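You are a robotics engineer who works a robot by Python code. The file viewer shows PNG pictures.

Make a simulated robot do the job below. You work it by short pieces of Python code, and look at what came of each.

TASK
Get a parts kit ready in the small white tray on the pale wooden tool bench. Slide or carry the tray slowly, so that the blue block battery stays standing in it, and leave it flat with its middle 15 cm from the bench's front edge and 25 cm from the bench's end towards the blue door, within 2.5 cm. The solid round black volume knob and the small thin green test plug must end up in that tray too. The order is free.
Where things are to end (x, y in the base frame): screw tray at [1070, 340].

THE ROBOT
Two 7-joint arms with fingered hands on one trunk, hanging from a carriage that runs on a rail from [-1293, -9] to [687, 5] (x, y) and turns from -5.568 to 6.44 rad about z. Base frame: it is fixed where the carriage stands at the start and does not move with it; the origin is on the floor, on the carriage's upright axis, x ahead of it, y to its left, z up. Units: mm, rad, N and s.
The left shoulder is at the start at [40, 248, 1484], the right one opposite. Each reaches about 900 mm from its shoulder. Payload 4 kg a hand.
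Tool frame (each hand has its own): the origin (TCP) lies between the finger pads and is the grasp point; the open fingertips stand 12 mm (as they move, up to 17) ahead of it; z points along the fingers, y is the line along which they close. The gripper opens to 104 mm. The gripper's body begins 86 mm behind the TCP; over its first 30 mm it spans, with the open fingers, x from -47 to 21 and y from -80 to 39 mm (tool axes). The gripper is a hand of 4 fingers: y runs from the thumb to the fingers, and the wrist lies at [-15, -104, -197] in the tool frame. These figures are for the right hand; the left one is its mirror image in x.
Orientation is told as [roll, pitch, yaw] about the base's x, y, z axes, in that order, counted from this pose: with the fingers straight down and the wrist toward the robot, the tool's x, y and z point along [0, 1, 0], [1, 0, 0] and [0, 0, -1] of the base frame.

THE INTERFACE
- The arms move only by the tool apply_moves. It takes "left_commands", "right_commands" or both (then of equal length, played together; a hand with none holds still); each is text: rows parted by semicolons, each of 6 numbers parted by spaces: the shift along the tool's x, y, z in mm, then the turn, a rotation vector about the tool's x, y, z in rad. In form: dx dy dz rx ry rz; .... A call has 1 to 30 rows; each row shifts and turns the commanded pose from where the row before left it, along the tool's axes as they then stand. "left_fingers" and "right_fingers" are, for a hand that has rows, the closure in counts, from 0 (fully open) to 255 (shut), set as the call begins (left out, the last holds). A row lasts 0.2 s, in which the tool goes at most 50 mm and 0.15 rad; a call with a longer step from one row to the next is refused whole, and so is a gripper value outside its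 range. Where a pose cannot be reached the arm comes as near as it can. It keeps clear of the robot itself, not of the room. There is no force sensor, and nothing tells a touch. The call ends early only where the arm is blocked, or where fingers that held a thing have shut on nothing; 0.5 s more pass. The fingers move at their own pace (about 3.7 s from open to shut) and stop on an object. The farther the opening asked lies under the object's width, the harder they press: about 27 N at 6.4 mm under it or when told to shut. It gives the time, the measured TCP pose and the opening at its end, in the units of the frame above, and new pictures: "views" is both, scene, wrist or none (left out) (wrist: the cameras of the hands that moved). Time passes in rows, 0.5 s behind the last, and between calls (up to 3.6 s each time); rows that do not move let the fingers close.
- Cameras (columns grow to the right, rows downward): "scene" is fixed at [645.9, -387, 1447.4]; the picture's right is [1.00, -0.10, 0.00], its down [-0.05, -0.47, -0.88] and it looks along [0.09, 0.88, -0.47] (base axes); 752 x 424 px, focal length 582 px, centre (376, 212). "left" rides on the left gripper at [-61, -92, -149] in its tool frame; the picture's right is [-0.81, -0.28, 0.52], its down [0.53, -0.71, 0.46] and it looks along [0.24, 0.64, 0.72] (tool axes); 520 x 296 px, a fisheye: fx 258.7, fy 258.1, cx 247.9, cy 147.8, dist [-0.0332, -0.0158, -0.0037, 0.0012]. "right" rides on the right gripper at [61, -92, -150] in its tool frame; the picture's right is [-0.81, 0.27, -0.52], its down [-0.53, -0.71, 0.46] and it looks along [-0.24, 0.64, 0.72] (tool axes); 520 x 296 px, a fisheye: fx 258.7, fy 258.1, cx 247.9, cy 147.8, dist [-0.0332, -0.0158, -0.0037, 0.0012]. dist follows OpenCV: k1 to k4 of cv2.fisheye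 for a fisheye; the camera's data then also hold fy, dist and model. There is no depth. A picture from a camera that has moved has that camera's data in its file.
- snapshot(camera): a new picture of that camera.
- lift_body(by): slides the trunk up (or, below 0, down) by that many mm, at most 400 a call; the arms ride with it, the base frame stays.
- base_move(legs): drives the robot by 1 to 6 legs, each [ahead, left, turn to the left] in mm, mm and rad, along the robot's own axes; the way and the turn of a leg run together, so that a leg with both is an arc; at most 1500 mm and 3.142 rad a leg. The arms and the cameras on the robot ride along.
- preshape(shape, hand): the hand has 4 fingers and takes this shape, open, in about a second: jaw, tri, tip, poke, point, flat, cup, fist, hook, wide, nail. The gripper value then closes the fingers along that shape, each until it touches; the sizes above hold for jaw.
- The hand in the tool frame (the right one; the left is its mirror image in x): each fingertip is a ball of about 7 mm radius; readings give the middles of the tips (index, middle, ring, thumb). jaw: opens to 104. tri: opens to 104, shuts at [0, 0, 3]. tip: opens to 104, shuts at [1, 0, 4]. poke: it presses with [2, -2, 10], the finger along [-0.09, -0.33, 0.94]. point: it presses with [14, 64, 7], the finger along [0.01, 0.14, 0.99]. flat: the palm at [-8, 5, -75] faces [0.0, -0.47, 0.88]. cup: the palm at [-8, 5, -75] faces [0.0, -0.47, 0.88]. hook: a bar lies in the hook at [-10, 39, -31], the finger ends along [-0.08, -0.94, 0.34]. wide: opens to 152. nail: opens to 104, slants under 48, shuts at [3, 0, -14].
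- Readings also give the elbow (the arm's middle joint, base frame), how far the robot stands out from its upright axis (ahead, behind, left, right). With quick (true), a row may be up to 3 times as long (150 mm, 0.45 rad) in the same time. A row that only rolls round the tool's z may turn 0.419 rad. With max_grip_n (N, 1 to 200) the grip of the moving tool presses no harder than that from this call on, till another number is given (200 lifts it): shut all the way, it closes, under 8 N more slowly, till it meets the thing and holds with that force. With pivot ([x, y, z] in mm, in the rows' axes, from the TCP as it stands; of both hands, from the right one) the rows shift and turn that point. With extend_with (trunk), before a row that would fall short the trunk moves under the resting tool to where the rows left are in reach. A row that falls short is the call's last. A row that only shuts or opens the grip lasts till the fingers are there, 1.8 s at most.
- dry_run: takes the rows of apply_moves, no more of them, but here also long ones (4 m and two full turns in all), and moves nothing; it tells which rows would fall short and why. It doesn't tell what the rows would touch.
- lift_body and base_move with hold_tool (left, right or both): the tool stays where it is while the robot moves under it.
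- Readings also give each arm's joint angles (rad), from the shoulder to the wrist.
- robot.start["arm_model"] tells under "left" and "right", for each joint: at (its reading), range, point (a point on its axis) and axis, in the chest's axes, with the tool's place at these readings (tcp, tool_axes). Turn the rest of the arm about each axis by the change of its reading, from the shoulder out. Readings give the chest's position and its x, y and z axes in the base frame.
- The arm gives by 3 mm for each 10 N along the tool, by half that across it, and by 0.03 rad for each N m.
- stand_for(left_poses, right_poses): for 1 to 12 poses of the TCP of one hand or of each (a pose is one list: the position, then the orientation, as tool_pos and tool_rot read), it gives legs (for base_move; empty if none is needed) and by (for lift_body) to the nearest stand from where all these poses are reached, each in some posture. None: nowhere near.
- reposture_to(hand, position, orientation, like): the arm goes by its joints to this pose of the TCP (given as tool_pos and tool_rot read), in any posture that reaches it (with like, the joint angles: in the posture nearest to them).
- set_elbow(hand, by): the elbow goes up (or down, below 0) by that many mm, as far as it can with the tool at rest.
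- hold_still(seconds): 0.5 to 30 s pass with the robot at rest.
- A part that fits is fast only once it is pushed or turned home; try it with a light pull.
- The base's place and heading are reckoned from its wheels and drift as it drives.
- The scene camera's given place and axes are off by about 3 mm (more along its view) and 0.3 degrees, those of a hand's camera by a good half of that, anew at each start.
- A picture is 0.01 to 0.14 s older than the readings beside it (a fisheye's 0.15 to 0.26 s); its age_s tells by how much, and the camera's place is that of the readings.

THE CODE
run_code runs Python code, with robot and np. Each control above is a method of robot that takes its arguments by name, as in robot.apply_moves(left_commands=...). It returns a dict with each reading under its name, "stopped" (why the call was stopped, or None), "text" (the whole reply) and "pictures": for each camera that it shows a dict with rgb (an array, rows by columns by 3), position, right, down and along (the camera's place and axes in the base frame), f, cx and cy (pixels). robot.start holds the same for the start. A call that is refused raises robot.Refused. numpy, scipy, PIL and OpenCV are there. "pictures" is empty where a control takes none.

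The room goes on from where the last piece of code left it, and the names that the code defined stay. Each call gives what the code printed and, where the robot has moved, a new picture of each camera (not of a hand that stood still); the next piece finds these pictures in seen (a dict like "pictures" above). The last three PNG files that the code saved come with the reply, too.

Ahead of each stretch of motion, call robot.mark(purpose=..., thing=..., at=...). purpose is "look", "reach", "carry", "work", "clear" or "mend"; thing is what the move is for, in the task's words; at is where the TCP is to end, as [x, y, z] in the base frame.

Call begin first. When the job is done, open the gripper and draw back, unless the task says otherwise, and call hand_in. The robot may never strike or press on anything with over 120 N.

Request:
begin()

```text
The code runs in /workdir/runs/start0.
clock: 0.0
left_tool_pos: [361.2, 433.8, 1040.0]
left_tool_rot: [0.0, -0.001, 0.001]
left_gripper_width: 103.5
left_shape: jaw
left_fingertips: [[-6.0, 58.0, 2.6], [11.0, 58.3, 3.9], [28.8, 60.8, -0.4], [0.2, -59.4, 1.9]]
left_joint angles: [-0.679, 0.658, 0.37, 2.122, 0.677, -0.897, 0.098]
left_elbow: [-98.0, 454.4, 1273.2]
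right_tool_pos: [457.2, 38.7, 1063.4]
right_tool_rot: [-0.001, -0.001, 0.0]
right_gripper_width: 103.7
right_shape: jaw
right_fingertips: [[5.4, 57.7, 3.0], [-11.1, 58.8, 3.7], [-28.0, 59.3, 0.2], [0.1, -58.9, 1.6]]
right_joint angles: [0.391, 0.159, -1.004, 1.787, -0.131, -1.518, 1.014]
right_elbow: [177.9, -272.6, 1189.6]
trunk travel left (down, up): [-606.0, 157.0]
robot x, y, heading: [2.1, -0.6, -0.0]
stands out: [534.0, 158.0, 529.0, 341.0]
chest position: [-0.0, -0.1, 1484.2]
chest axes: [[1.0, 0.0, 0.0], [0.0, 1.0, 0.0], [0.0, 0.0, 1.0]]
at 0 s; pictures: scene, right, left
```

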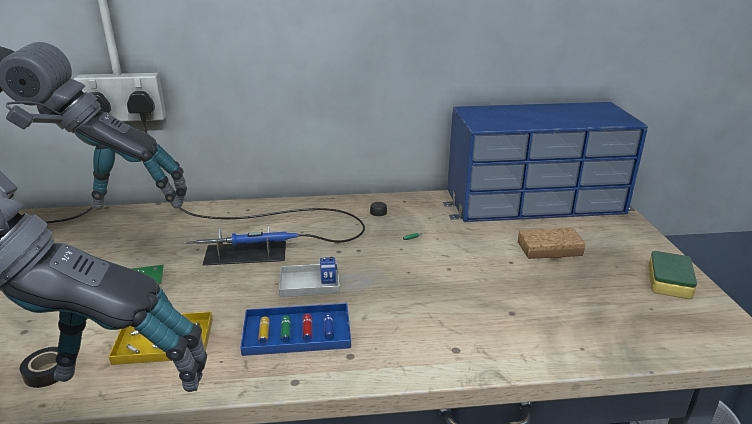

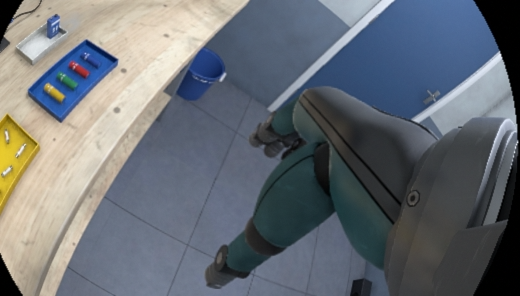

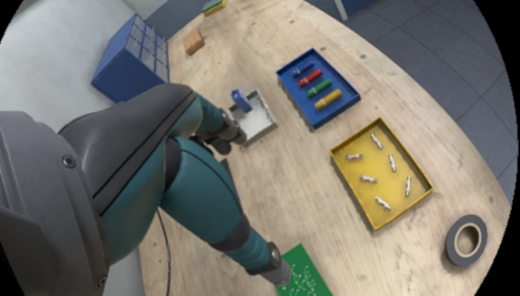

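```python
from PIL import Image
import cv2, json
st=robot.start
print(st.keys())
for k,v in st.items():
    if k not in('pictures','text'): print(k,v)
for c,p in st['pictures'].items():
    print(c,{k:v for k,v in p.items() if k!='rgb'})
def crop(p,box,s,name):
    im=Image.fromarray(p['rgb'] if isinstance(p,dict) else p).crop(box)
    im=im.resize((im.width*s,im.height*s),Image.BICUBIC); im.save(name)
P=st['pictures']
crop(P['scene'],(0,0,752,424),2,'a.png')
crop(P['scene'],(260,190,440,310),7,'b.png')
crop(P['left'],(0,0,520,296),3,'c.png')
```

```text
dict_keys(['stopped', 'text', 'clock', 'left_tool_pos', 'left_tool_rot', 'left_gripper_width', 'left_shape', 'left_fingertips', 'left_joint angles', 'left_elbow', 'right_tool_pos', 'right_tool_rot', 'right_gripper_width', 'right_shape', 'right_fingertips', 'right_joint angles', 'right_elbow', 'trunk travel left (down, up)', 'robot x, y, heading', 'stands out', 'chest position', 'chest axes', 'pictures', 'arm_model'])
stopped None
clock 0.0
left_tool_pos [361.2, 433.8, 1040.0]
left_tool_rot [0.0, -0.001, 0.001]
left_gripper_width 103.5
left_shape jaw
left_fingertips [[-6.0, 58.0, 2.6], [11.0, 58.3, 3.9], [28.8, 60.8, -0.4], [0.2, -59.4, 1.9]]
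left_joint angles [-0.679, 0.658, 0.37, 2.122, 0.677, -0.897, 0.098]
left_elbow [-98.0, 454.4, 1273.2]
right_tool_pos [457.2, 38.7, 1063.4]
right_tool_rot [-0.001, -0.001, 0.0]
right_gripper_width 103.7
right_shape jaw
right_fingertips [[5.4, 57.7, 3.0], [-11.1, 58.8, 3.7], [-28.0, 59.3, 0.2], [0.1, -58.9, 1.6]]
right_joint angles [0.391, 0.159, -1.004, 1.787, -0.131, -1.518, 1.014]
right_elbow [177.9, -272.6, 1189.6]
trunk travel left (down, up) [-606.0, 157.0]
robot x, y, heading [2.1, -0.6, -0.0]
stands out [534.0, 158.0, 529.0, 341.0]
chest position [-0.0, -0.1, 1484.2]
chest axes [[1.0, 0.0, 0.0], [0.0, 1.0, 0.0], [0.0, 0.0, 1.0]]
arm_model {'left': {'at': [-0.67893, 0.65799, 0.36984, 2.1218, 0.67684, -0.89727, 0.09791], 'range': [[-1.15192, 2.96706], [-0.40143, 2.56563], [-2.56563, 2.56563], [0.03491, 2.51327], [-2.86234, 2.86234], [-2.00713, 2.00713], [-3.00197, 3.00197]], 'point': [[40.0, 176.5, 0.0], [40.0, 248.3, 0.0], [-8.4, 307.8, -59.9], [-94.6, 455.5, -212.5], [18.4, 467.5, -238.7], [256.6, 449.3, -245.8], [289.7, 449.3, -289.7]], 'axis': [[0.0, -1.0, 0.0], [0.7783, 0.0, -0.6279], [0.4968, -0.6116, 0.6158], [-0.0767, -0.7377, -0.6708], [-0.9966, 0.0765, 0.0299], [-0.0781, -0.9952, -0.0588], [-0.6019, 0.0, 0.7986]], 'slides': [False, False, False, False, False, False, False], 'tcp': [361.1, 434.3, -443.0], 'tool_axes': [[0.0, 1.0, 0.0], [1.0, 0.0, 0.0001], [0.0001, 0.0, -1.0]]}, 'right': {'at': [0.3913, 0.15882, -1.00356, 1.78774, -0.13038, -1.51791, 1.01386], 'range': [[-1.15192, 2.96706], [-0.40143, 2.56563], [-2.56563, 2.56563], [0.03491, 2.51327], [-2.86234, 2.86234], [-2.00713, 2.00713], [-3.00197, 3.00197]], 'point': [[40.0, -176.5, 0.0], [40.0, -248.3, 0.0], [76.7, -263.7, -88.8], [179.0, -274.0, -293.6], [245.0, -177.9, -289.5], [353.4, 24.6, -223.4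], [386.5, 24.6, -267.4]], 'axis': [[0.0, -1.0, 0.0], [-0.9244, 0.0, -0.3814], [0.3766, -0.1582, -0.9128], [0.7472, -0.5305, 0.4002], [0.4536, 0.8473, 0.2762], [0.6778, -0.5292, 0.5104], [0.6018, 0.0005, -0.7987]], 'slides': [False, False, False, False, False, False, False], 'tcp': [457.9, 39.7, -420.7], 'tool_axes': [[0.0004, 1.0, 0.0009], [1.0, -0.0004, 0.0], [0.0, 0.0009, -1.0]]}}
scene {'position': array([ 645.9, -387. , 1447.4]), 'right': array([ 0.9952, -0.0978,  0.    ]), 'down': array([-0.0458, -0.4663, -0.8834]), 'along': array([ 0.0864,  0.8792, -0.4686]), 'f': 582.5, 'cx': 376.0, 'cy': 212.0, 'age_s': 0.036}
right {'position': array([ 366.3,  102. , 1213.1]), 'right': array([ 0.2747, -0.8108,  0.5168]), 'down': array([-0.7139, -0.532 , -0.4553]), 'along': array([ 0.6441, -0.2438, -0.725 ]), 'f': 258.7, 'cx': 247.9, 'cy': 147.8, 'fy': 258.1, 'dist': array([-0.0332, -0.0158, -0.0037,  0.0012]), 'model': 'fisheye', 'age_s': 0.17}
left {'position': array([ 268.4,  374. , 1191.9]), 'right': array([-0.2745, -0.811 , -0.5166]), 'down': array([-0.7143,  0.5316, -0.455 ]), 'along': array([ 0.6437,  0.2442, -0.7252]), 'f': 258.7, 'cx': 247.9, 'cy': 147.8, 'fy': 258.1, 'dist': array([-0.0332, -0.0158, -0.0037,  0.0012]), 'model': 'fisheye', 'age_s': 0.214}
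at 0 s; pictures: a.png, b.png, c.png
```

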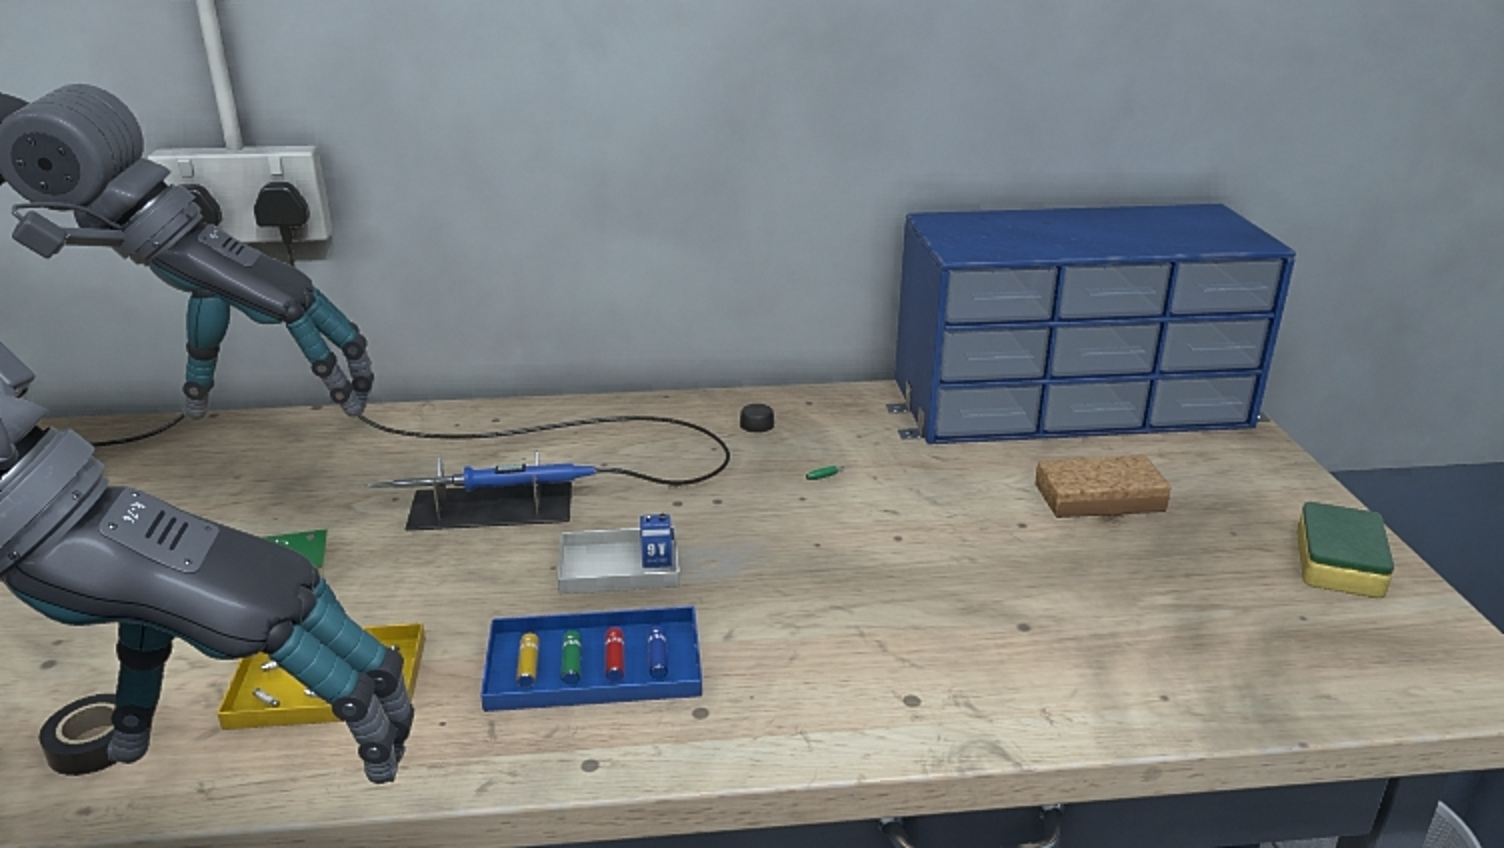

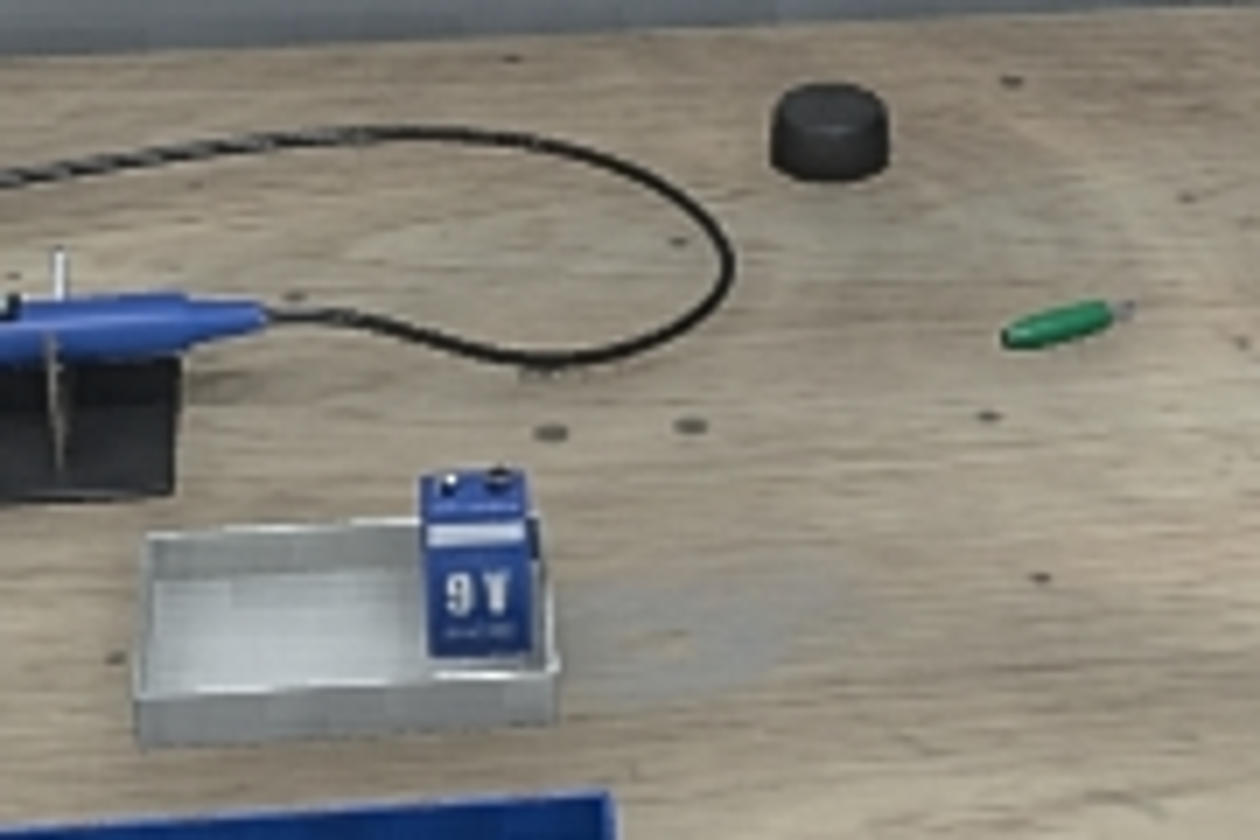

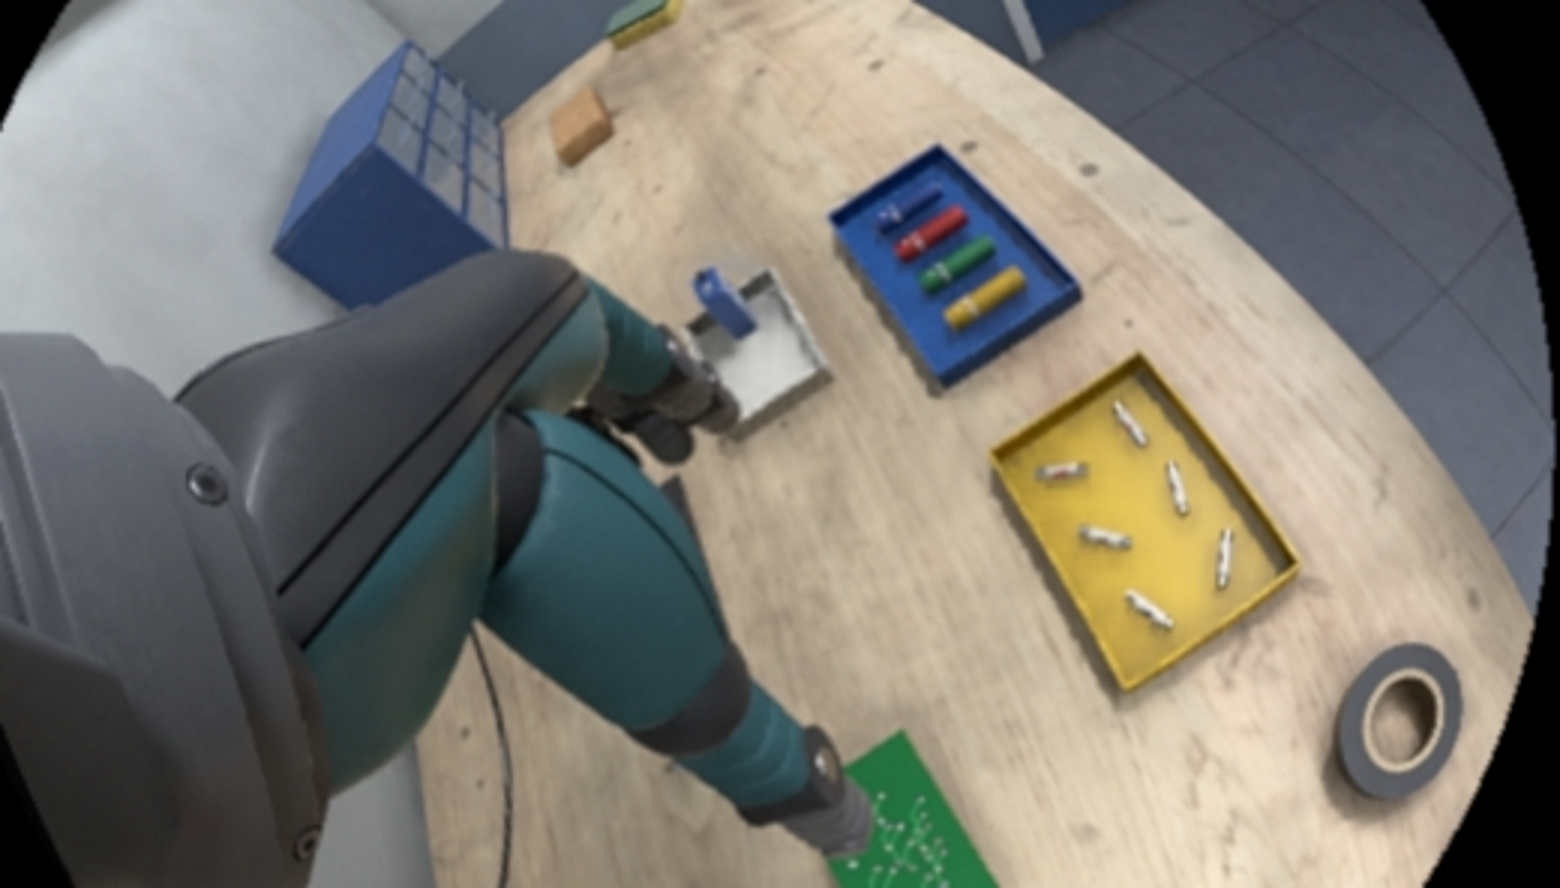

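```python
def ray(p,u,v):
    if p.get('model')=='fisheye':
        K=np.array([[p['f'],0,p['cx']],[0,p['fy'],p['cy']],[0,0,1.]])
        xd=(u-p['cx'])/p['f']; yd=(v-p['cy'])/p['fy']; rd=np.hypot(xd,yd); th=rd; k=p['dist']
        for _ in range(20):
            f=th*(1+k[0]*th**2+k[1]*th**4+k[2]*th**6+k[3]*th**8)-rd
            df=1+3*k[0]*th**2+5*k[1]*th**4+7*k[2]*th**6+9*k[3]*th**8
            th-=f/df
        c=np.array([np.sin(th)*xd/max(rd,1e-9),np.sin(th)*yd/max(rd,1e-9),np.cos(th)])
    else:
        c=np.array([(u-p['cx'])/p['f'],(v-p['cy'])/p['f'],1])
    d=c[0]*np.array(p['right'])+c[1]*np.array(p['down'])+c[2]*np.array(p['along'])
    return np.array(p['position'],float),d/np.linalg.norm(d)
def proj(p,X):
    d=np.array(X,float)-p['position']; x,y,z=d@p['right'],d@p['down'],d@p['along']
    if p.get('model')=='fisheye':
        r=np.hypot(x,y); th=np.arctan2(r,z); k=p['dist']
        rd=th*(1+k[0]*th**2+k[1]*th**4+k[2]*th**6+k[3]*th**8)
        return np.array([p['cx']+p['f']*rd*x/r,p['cy']+p['fy']*rd*y/r])
    return np.array([p['cx']+p['f']*x/z,p['cy']+p['f']*y/z])
def onz(p,u,v,z):
    o,d=ray(p,u,v); return o+d*(z-o[2])/d[2]
def tri(*obs):
    A=np.zeros((3,3));b=np.zeros(3);R=[]
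    for p,u,v in obs:
        o,d=ray(p,u,v);M=np.eye(3)-np.outer(d,d);A+=M;b+=M@o;R.append((o,M))
    X=np.linalg.solve(A,b)
    return X.round(1),[round(float(np.linalg.norm(M@(X-o))),1) for o,M in R]
def gcrop(p,box,s,name,step=10,pts=()):
    from PIL import ImageDraw
    im=Image.fromarray(p['rgb']).crop(box); im=im.resize((im.width*s,im.height*s),Image.BICUBIC)
    d=ImageDraw.Draw(im)
    for x in range((box[0]//step+1)*step,box[2],step):
        X=(x-box[0])*s; d.line([(X,0),(X,8)],fill=(255,0,0)); d.text((X+2,8),str(x),fill=(255,0,0))
    for y in range((box[1]//step+1)*step,box[3],step):
        Y=(y-box[1])*s; d.line([(0,Y),(8,Y)],fill=(255,0,0)); d.text((10,Y-4),str(y),fill=(255,0,0))
    for q in pts:
        u,v=proj(p,q); X=(u-box[0])*s;Y=(v-box[1])*s
        d.line([(X-5,Y),(X+5,Y)],fill=(255,0,255)); d.line([(X,Y-5),(X,Y+5)],fill=(255,0,255))
    im.save(name)
np.set_printoptions(suppress=True,precision=2)
gcrop(P['scene'],(220,245,370,365),9,'a.png')
gcrop(P['left'],(210,35,380,155),8,'b.png')
gcrop(P['right'],(0,0,150,130),8,'c.png')
```

```text
at 0 s; pictures: a.png, b.png, c.png
```

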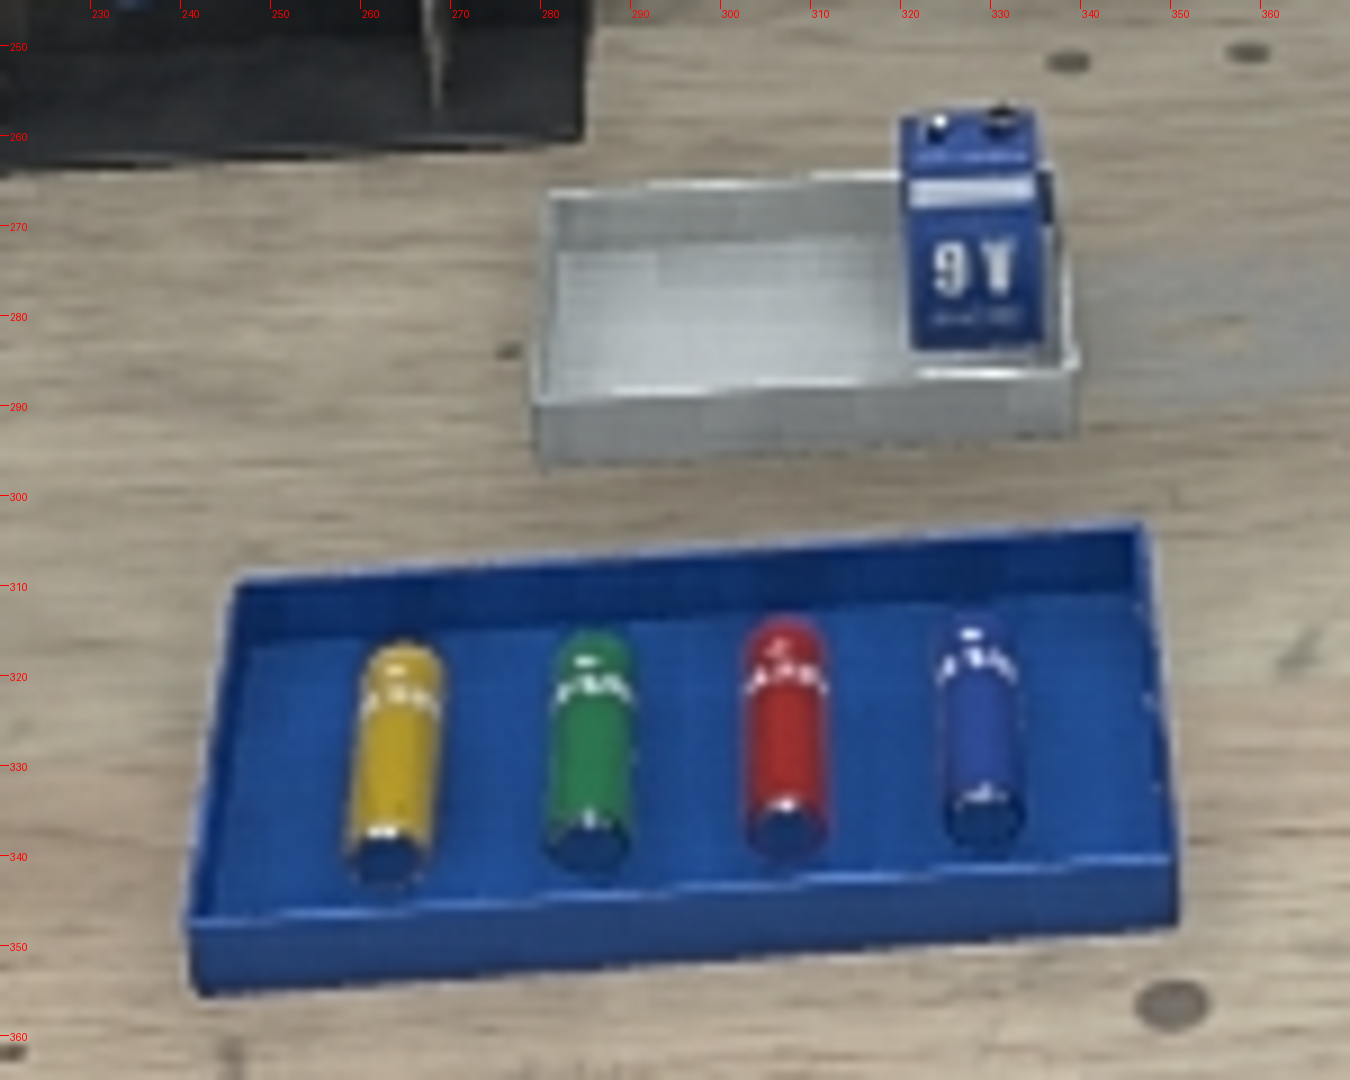

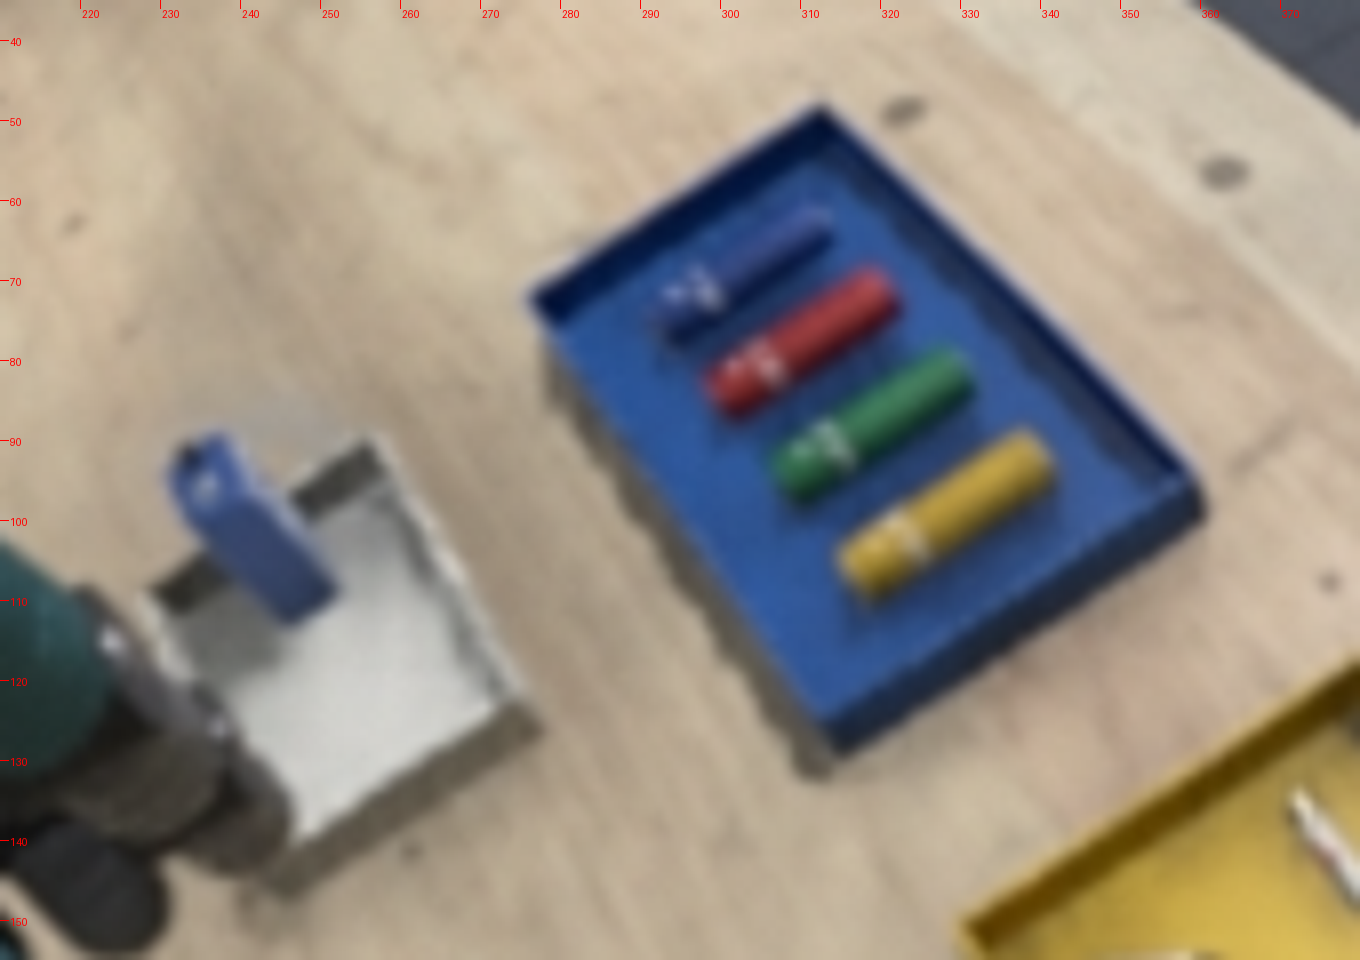

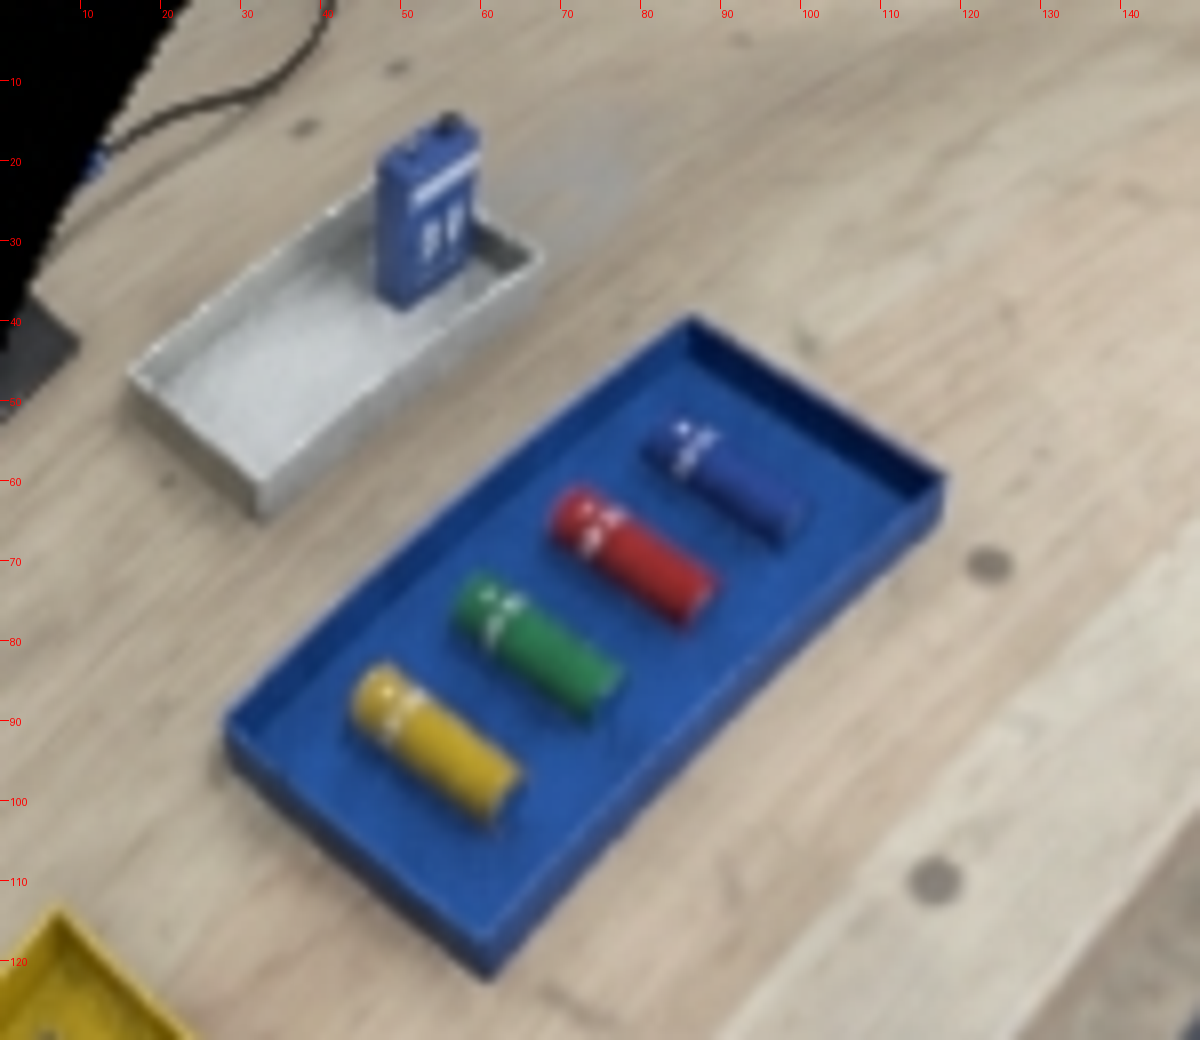

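```python
S,L,Rr=P['scene'],P['left'],P['right']
s=lambda x,y:(S,220+x/9,245+y/9)
l=lambda x,y:(L,210+x/8,35+y/8)
r=lambda x,y:(Rr,x/8,y/8)
print('knot1',tri(s(1172,1005),l(903,111),r(989,565)))
print('knot2',tri((S,295,383),l(1224,173),r(935,881)))
print('knot3',tri(s(508,352),l(410,851),r(168,481)))
print('knot4',tri(s(1068,62),r(303,128)),tri(s(1248,52),r(397,68)))
print('blue',tri(s(1143,524),l(822,103),r(692,314)),tri(s(237,580),l(820,722),r(225,722)),tri(s(188,922),l(1195,470),r(484,940)))
print('white FL top',tri(s(535,402),l(520,698),r(260,484)))
print('white FL bot',tri(s(538,468),l(542,733),r(262,520)))
print('white FR top',tri(s(1077,368),l(375,432),r(541,255)))
print('white BL top',tri(s(548,193),r(130,376)))
print('white BR top',tri(s(1053,168),l(143,593)))
print('batt term',tri(s(1001,116),l(187,455),r(450,122)))
```

```text
knot1 (array([671.5, 261.8, 863. ]), [2.3, 0.8, 3.0])
knot2 (array([592.7, 216.9, 862.9]), [2.3, 0.7, 2.7])
knot3 (array([555.9, 456.8, 862.1]), [2.9, 1.4, 4.2])
knot4 (array([666.6, 549.6, 863. ]), [3.4, 3.4]) (array([704.4, 548.7, 863.5]), [3.5, 3.5])
blue (array([646.1, 312.3, 916.5]), [26.2, 27.0, 24.3]) (array([514.1, 368.4, 877.2]), [3.5, 1.2, 4.3]) (array([514.6, 278.5, 878.3]), [3.0, 1.0, 3.5])
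white FL top (array([563.4, 418.5, 876.2]), [3.5, 0.9, 4.1])
white FL bot (array([563.6, 419.5, 862.4]), [2.1, 1.3, 3.1])
white FR top (array([663.2, 419.3, 877.2]), [3.0, 0.1, 3.1])
white BL top (array([562.1, 484.1, 878.7]), [4.3, 4.3])
white BR top (array([662. , 489.8, 879. ]), [0.5, 0.5])
batt term (array([652.4, 454.3, 911.2]), [3.0, 1.5, 4.3])
at 0 s; pictures: none, as the robot has not moved
```

```python
zb=861
b=lambda x,y:(260+x/7,190+y/7)
print('knob top c',onz(S,*b(830,108),zb+16),'bottom front',onz(S,*b(830,182),zb),'l',onz(S,*b(771,155),zb),'r',onz(S,*b(890,155),zb))
print('plug',onz(S,*b(1003,341),zb+4),onz(S,*b(1112,313),zb+4),onz(S,*b(1137,305),zb+4))
a=lambda x,y:(x/2,y/2)
for n,q in dict(front1=(500,812),front2=(1490,735),end1=(1275,425),end2=(1500,640),back=(800,384),cab=(932,442),cab2=(1255,428),cabB=(895,380),cork1=(1057,517),cork2=(1167,511),sp1=(1305,586),sp2=(1386,597),stand=(570,521),stand2=(406,529),cord=(728,457),cord2=(678,484),blue1=(702,696),blue2=(484,711)).items(): print(n,onz(S,*a(*q),zb))
for n,q in dict(FL=s(535,402),FR=s(1077,368),BL=s(548,193),BR=s(1053,168)).items(): print(n,onz(*q,zb+16))
print(onz(*s(1143,524),zb+16))
gcrop(S,(360,195,430,250),16,'a.png',5)
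gcrop(S,(0,0,752,424),2,'b.png',50,[(1070,340,zb)])
```

```text
knob top c [759.46 712.46 877.  ] bottom front [757.68 694.67 861.  ] l [741.44 713.8  861.  ] r [777.77 710.23 861.  ]
plug [795.66 589.06 865.  ] [828.63 601.51 865.  ] [836.46 605.29 865.  ]
front1 [535.11 185.75 861.  ]
front2 [1232.45  189.69  861.  ]
end1 [1311.98  656.09  861.  ]
end2 [1310.65  289.87  861.  ]
back [818.47 805.39 861.  ]
cab [937.07 654.95 861.  ]
cab2 [1287.38  651.65  861.  ]
cabB [929.22 805.11 861.  ]
cork1 [1019.3   500.97  861.  ]
cork2 [1125.81  501.03  861.  ]
sp1 [1193.62  374.39  861.  ]
sp2 [1253.23  352.85  861.  ]
stand [567.06 538.49 861.  ]
stand2 [417.75 539.55 861.  ]
cord [722.64 644.15 861.  ]
cord2 [669.66 595.54 861.  ]
blue1 [674.57 286.01 861.  ]
blue2 [514.46 285.36 861.  ]
FL [563.54 423.52 877.  ]
FR [664.09 424.56 877.  ]
BL [562.72 494.3  877.  ]
BR [662.28 493.58 877.  ]
[673.79 375.21 877.  ]
at 0 s; pictures: a.png, b.png
```

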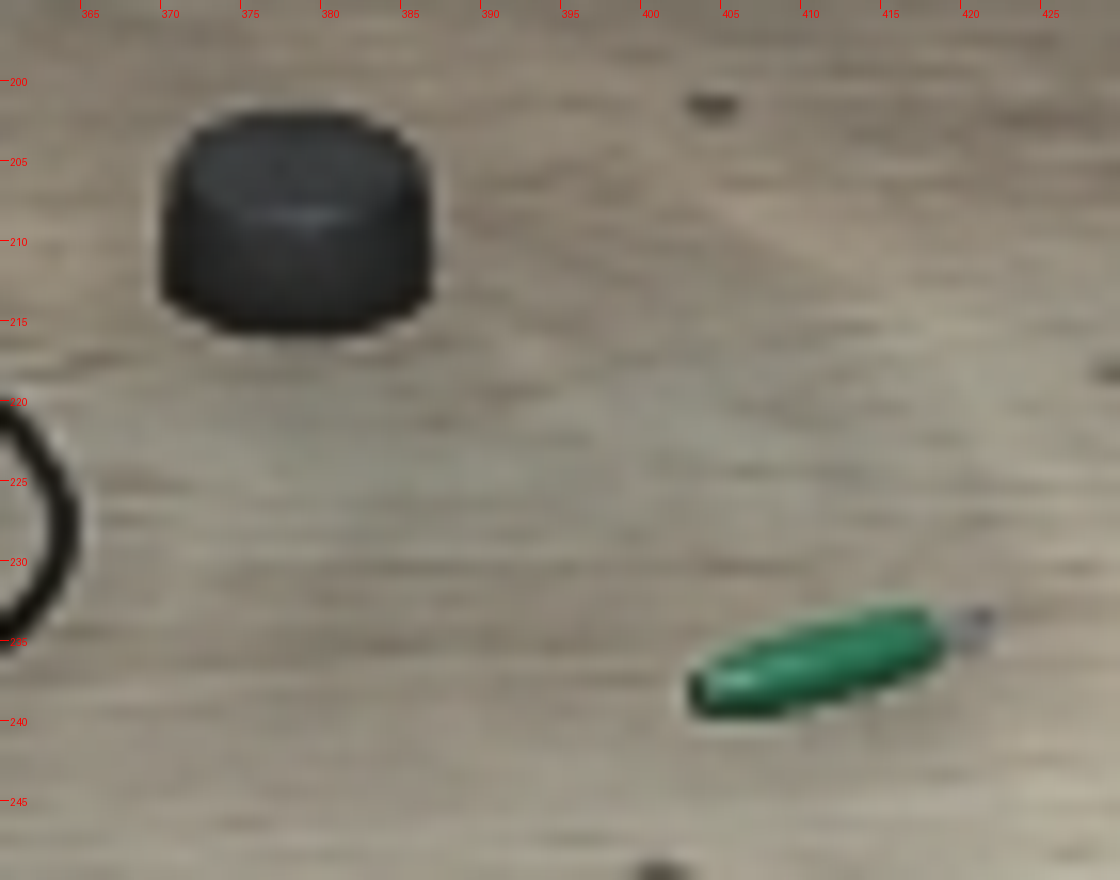

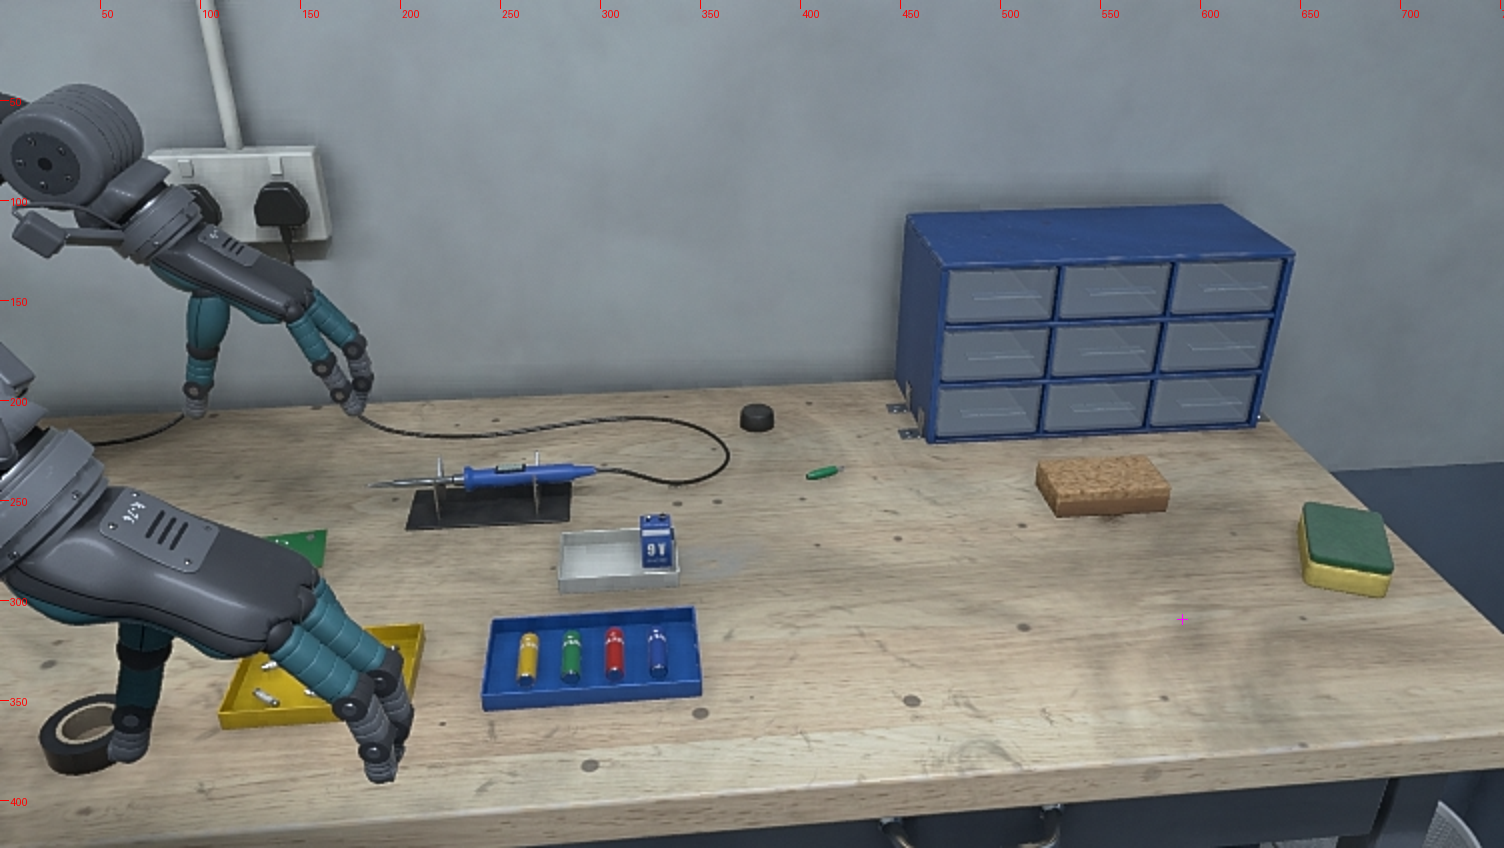

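```python
from scipy.spatial.transform import Rotation as Ro, Slerp
R0=np.array([[0,1,0],[1,0,0],[0,0,-1.]]).T
def Rof(rpy): return Ro.from_euler('xyz',rpy).as_matrix()@R0
LP=[[812,593,856,0,0,1.94],[759,710,874,0,0,1.0],[590,456,876,0,0,1.0],[595,456,870,0,0,1.57]]
RP=[[605,456,874,0,0,1.571],[1062,340,874,0,0,1.571]]
print(robot.stand_for(left_poses=LP,right_poses=RP))
print(robot.stand_for(left_poses=LP))
for hd in (50,55,60,65,70,75):
  for dz in (0,-60,-100):
    h=np.radians(hd);Rz=Ro.from_euler('z',h).as_matrix();c=np.array([680,5,1484+dz])
    out=[]
    for sg,PP in((1,LP),(-1,RP)):
        sh=c+Rz@[40,248*sg,0]
        for p in PP: out.append(round(np.linalg.norm(np.array(p[:3])+Rof(p[3:])@[15*sg,-104,-197]-sh)))
    print(hd,dz,out)
# heights
def ony(p,u,v,y):
    o,d=ray(p,u,v); return o+d*(y-o[1])/d[1]
print('cab top',ony(S,472,133,655),'stand prong',ony(S,269,226,600))
```

```text
{'stopped': None, 'text': 'legs: [[593.3, 4.1, 0.0], [0.0, 0.0, 1.047]]\nby: -300.0', 'legs': [[593.3, 4.1, 0.0], [0.0, 0.0, 1.047]], 'by': -300.0, 'pictures': {}}
{'stopped': None, 'text': 'legs: [[368.3, 2.5, 0.0]]\nby: -200.0', 'legs': [[368.3, 2.5, 0.0]], 'by': -200.0, 'pictures': {}}
50 0 [613, 625, 449, 450, 688, 577]
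50 -60 [572, 587, 395, 395, 653, 536]
50 -100 [547, 564, 360, 360, 633, 510]
55 0 [628, 640, 456, 458, 679, 562]
55 -60 [589, 603, 403, 404, 644, 519]
55 -100 [565, 581, 369, 369, 623, 493]
60 0 [645, 656, 464, 467, 669, 547]
60 -60 [606, 620, 412, 415, 634, 504]
60 -100 [582, 598, 379, 381, 613, 476]
65 0 [661, 673, 474, 477, 659, 533]
65 -60 [623, 638, 423, 426, 623, 488]
65 -100 [600, 617, 390, 393, 601, 460]
70 0 [677, 690, 484, 488, 648, 520]
70 -60 [640, 656, 435, 438, 612, 474]
70 -100 [618, 635, 403, 406, 589, 445]
75 0 [693, 708, 496, 500, 637, 508]
75 -60 [657, 675, 448, 451, 600, 461]
75 -100 [636, 655, 417, 420, 577, 431]
cab top [ 934.57  655.   1055.05] stand prong [537.27 600.   901.7 ]
at 0 s; pictures: scene
```

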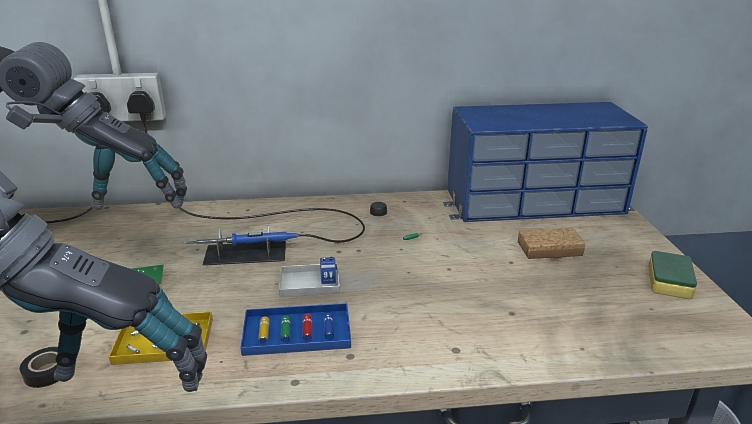

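```python
robot.mark(purpose="reach",thing="black volume knob",at=[759,710,875])
res=robot.base_move(legs=[[660,4.6,0],[0,0,1.2]])
print(res['text'])
```

```text
clock: 6.8
left_tool_pos: [396.2, 502.0, 1043.0]
left_tool_rot: [0.001, 0.001, 1.187]
left_gripper_width: 103.5
left_shape: jaw
left_fingertips: [[-6.0, 58.0, 2.6], [11.0, 58.3, 3.9], [28.8, 60.8, -0.4], [0.2, -59.4, 1.9]]
left_joint angles: [-0.679, 0.658, 0.37, 2.122, 0.677, -0.897, 0.098]
left_elbow: [201.9, 87.8, 1272.4]
right_tool_pos: [797.8, 443.3, 1062.9]
right_tool_rot: [-0.002, 0.0, 1.188]
right_gripper_width: 103.7
right_shape: jaw
right_fingertips: [[5.4, 57.7, 3.0], [-11.1, 58.8, 3.7], [-28.0, 59.3, 0.2], [0.1, -58.9, 1.6]]
right_joint angles: [0.391, 0.159, -1.004, 1.787, -0.131, -1.518, 1.014]
right_elbow: [985.2, 70.7, 1192.4]
trunk travel left (down, up): [-606.0, 157.0]
robot x, y, heading: [663.1, 3.4, 1.187]
stands out: [534.0, 158.0, 529.0, 341.0]
chest position: [663.1, 4.3, 1484.2]
chest axes: [[0.3747, 0.9271, 0.0], [-0.9271, 0.3747, -0.0001], [-0.0001, 0.0, 1.0]]
at 7 s; pictures: scene, right, left
```

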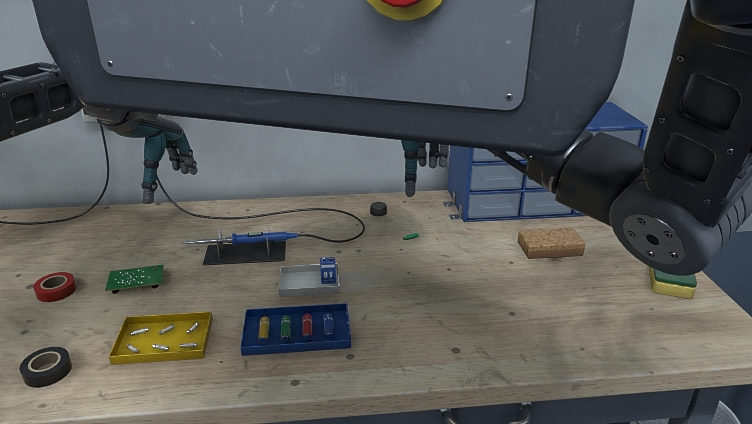

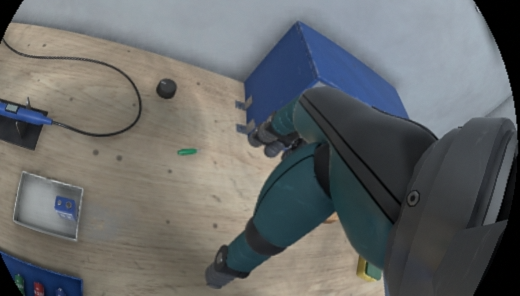

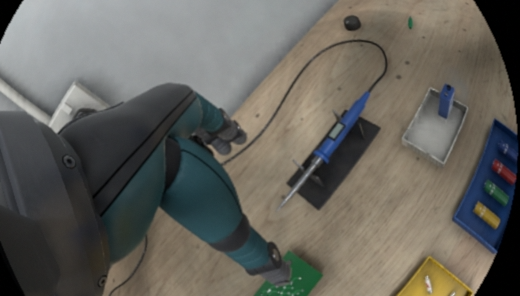

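```python
V1=dict(seen); last=res
for c in('left','right'): print({k:v for k,v in V1[c].items() if k!='rgb'})
gcrop(V1['right'],(80,70,220,180),10,'a.png')
gcrop(V1['left'],(330,0,500,175),7,'b.png')
gcrop(V1['right'],(0,155,110,255),10,'c.png')
```

```text
{'position': array([ 416.5,  394.3, 1191.2]), 'right': array([ 0.65, -0.56, -0.52]), 'down': array([-0.76, -0.46, -0.46]), 'along': array([ 0.02,  0.69, -0.73]), 'f': 258.7, 'cx': 247.9, 'cy': 147.8, 'fy': 258.1, 'dist': array([-0.03, -0.02, -0.  ,  0.  ]), 'model': 'fisheye', 'age_s': 0.228}
{'position': array([ 708.5,  382.1, 1214.5]), 'right': array([ 0.85, -0.05,  0.52]), 'down': array([ 0.23, -0.86, -0.46]), 'along': array([ 0.47,  0.51, -0.73]), 'f': 258.7, 'cx': 247.9, 'cy': 147.8, 'fy': 258.1, 'dist': array([-0.03, -0.02, -0.  ,  0.  ]), 'model': 'fisheye', 'age_s': 0.184}
at 7 s; pictures: a.png, b.png, c.png
```

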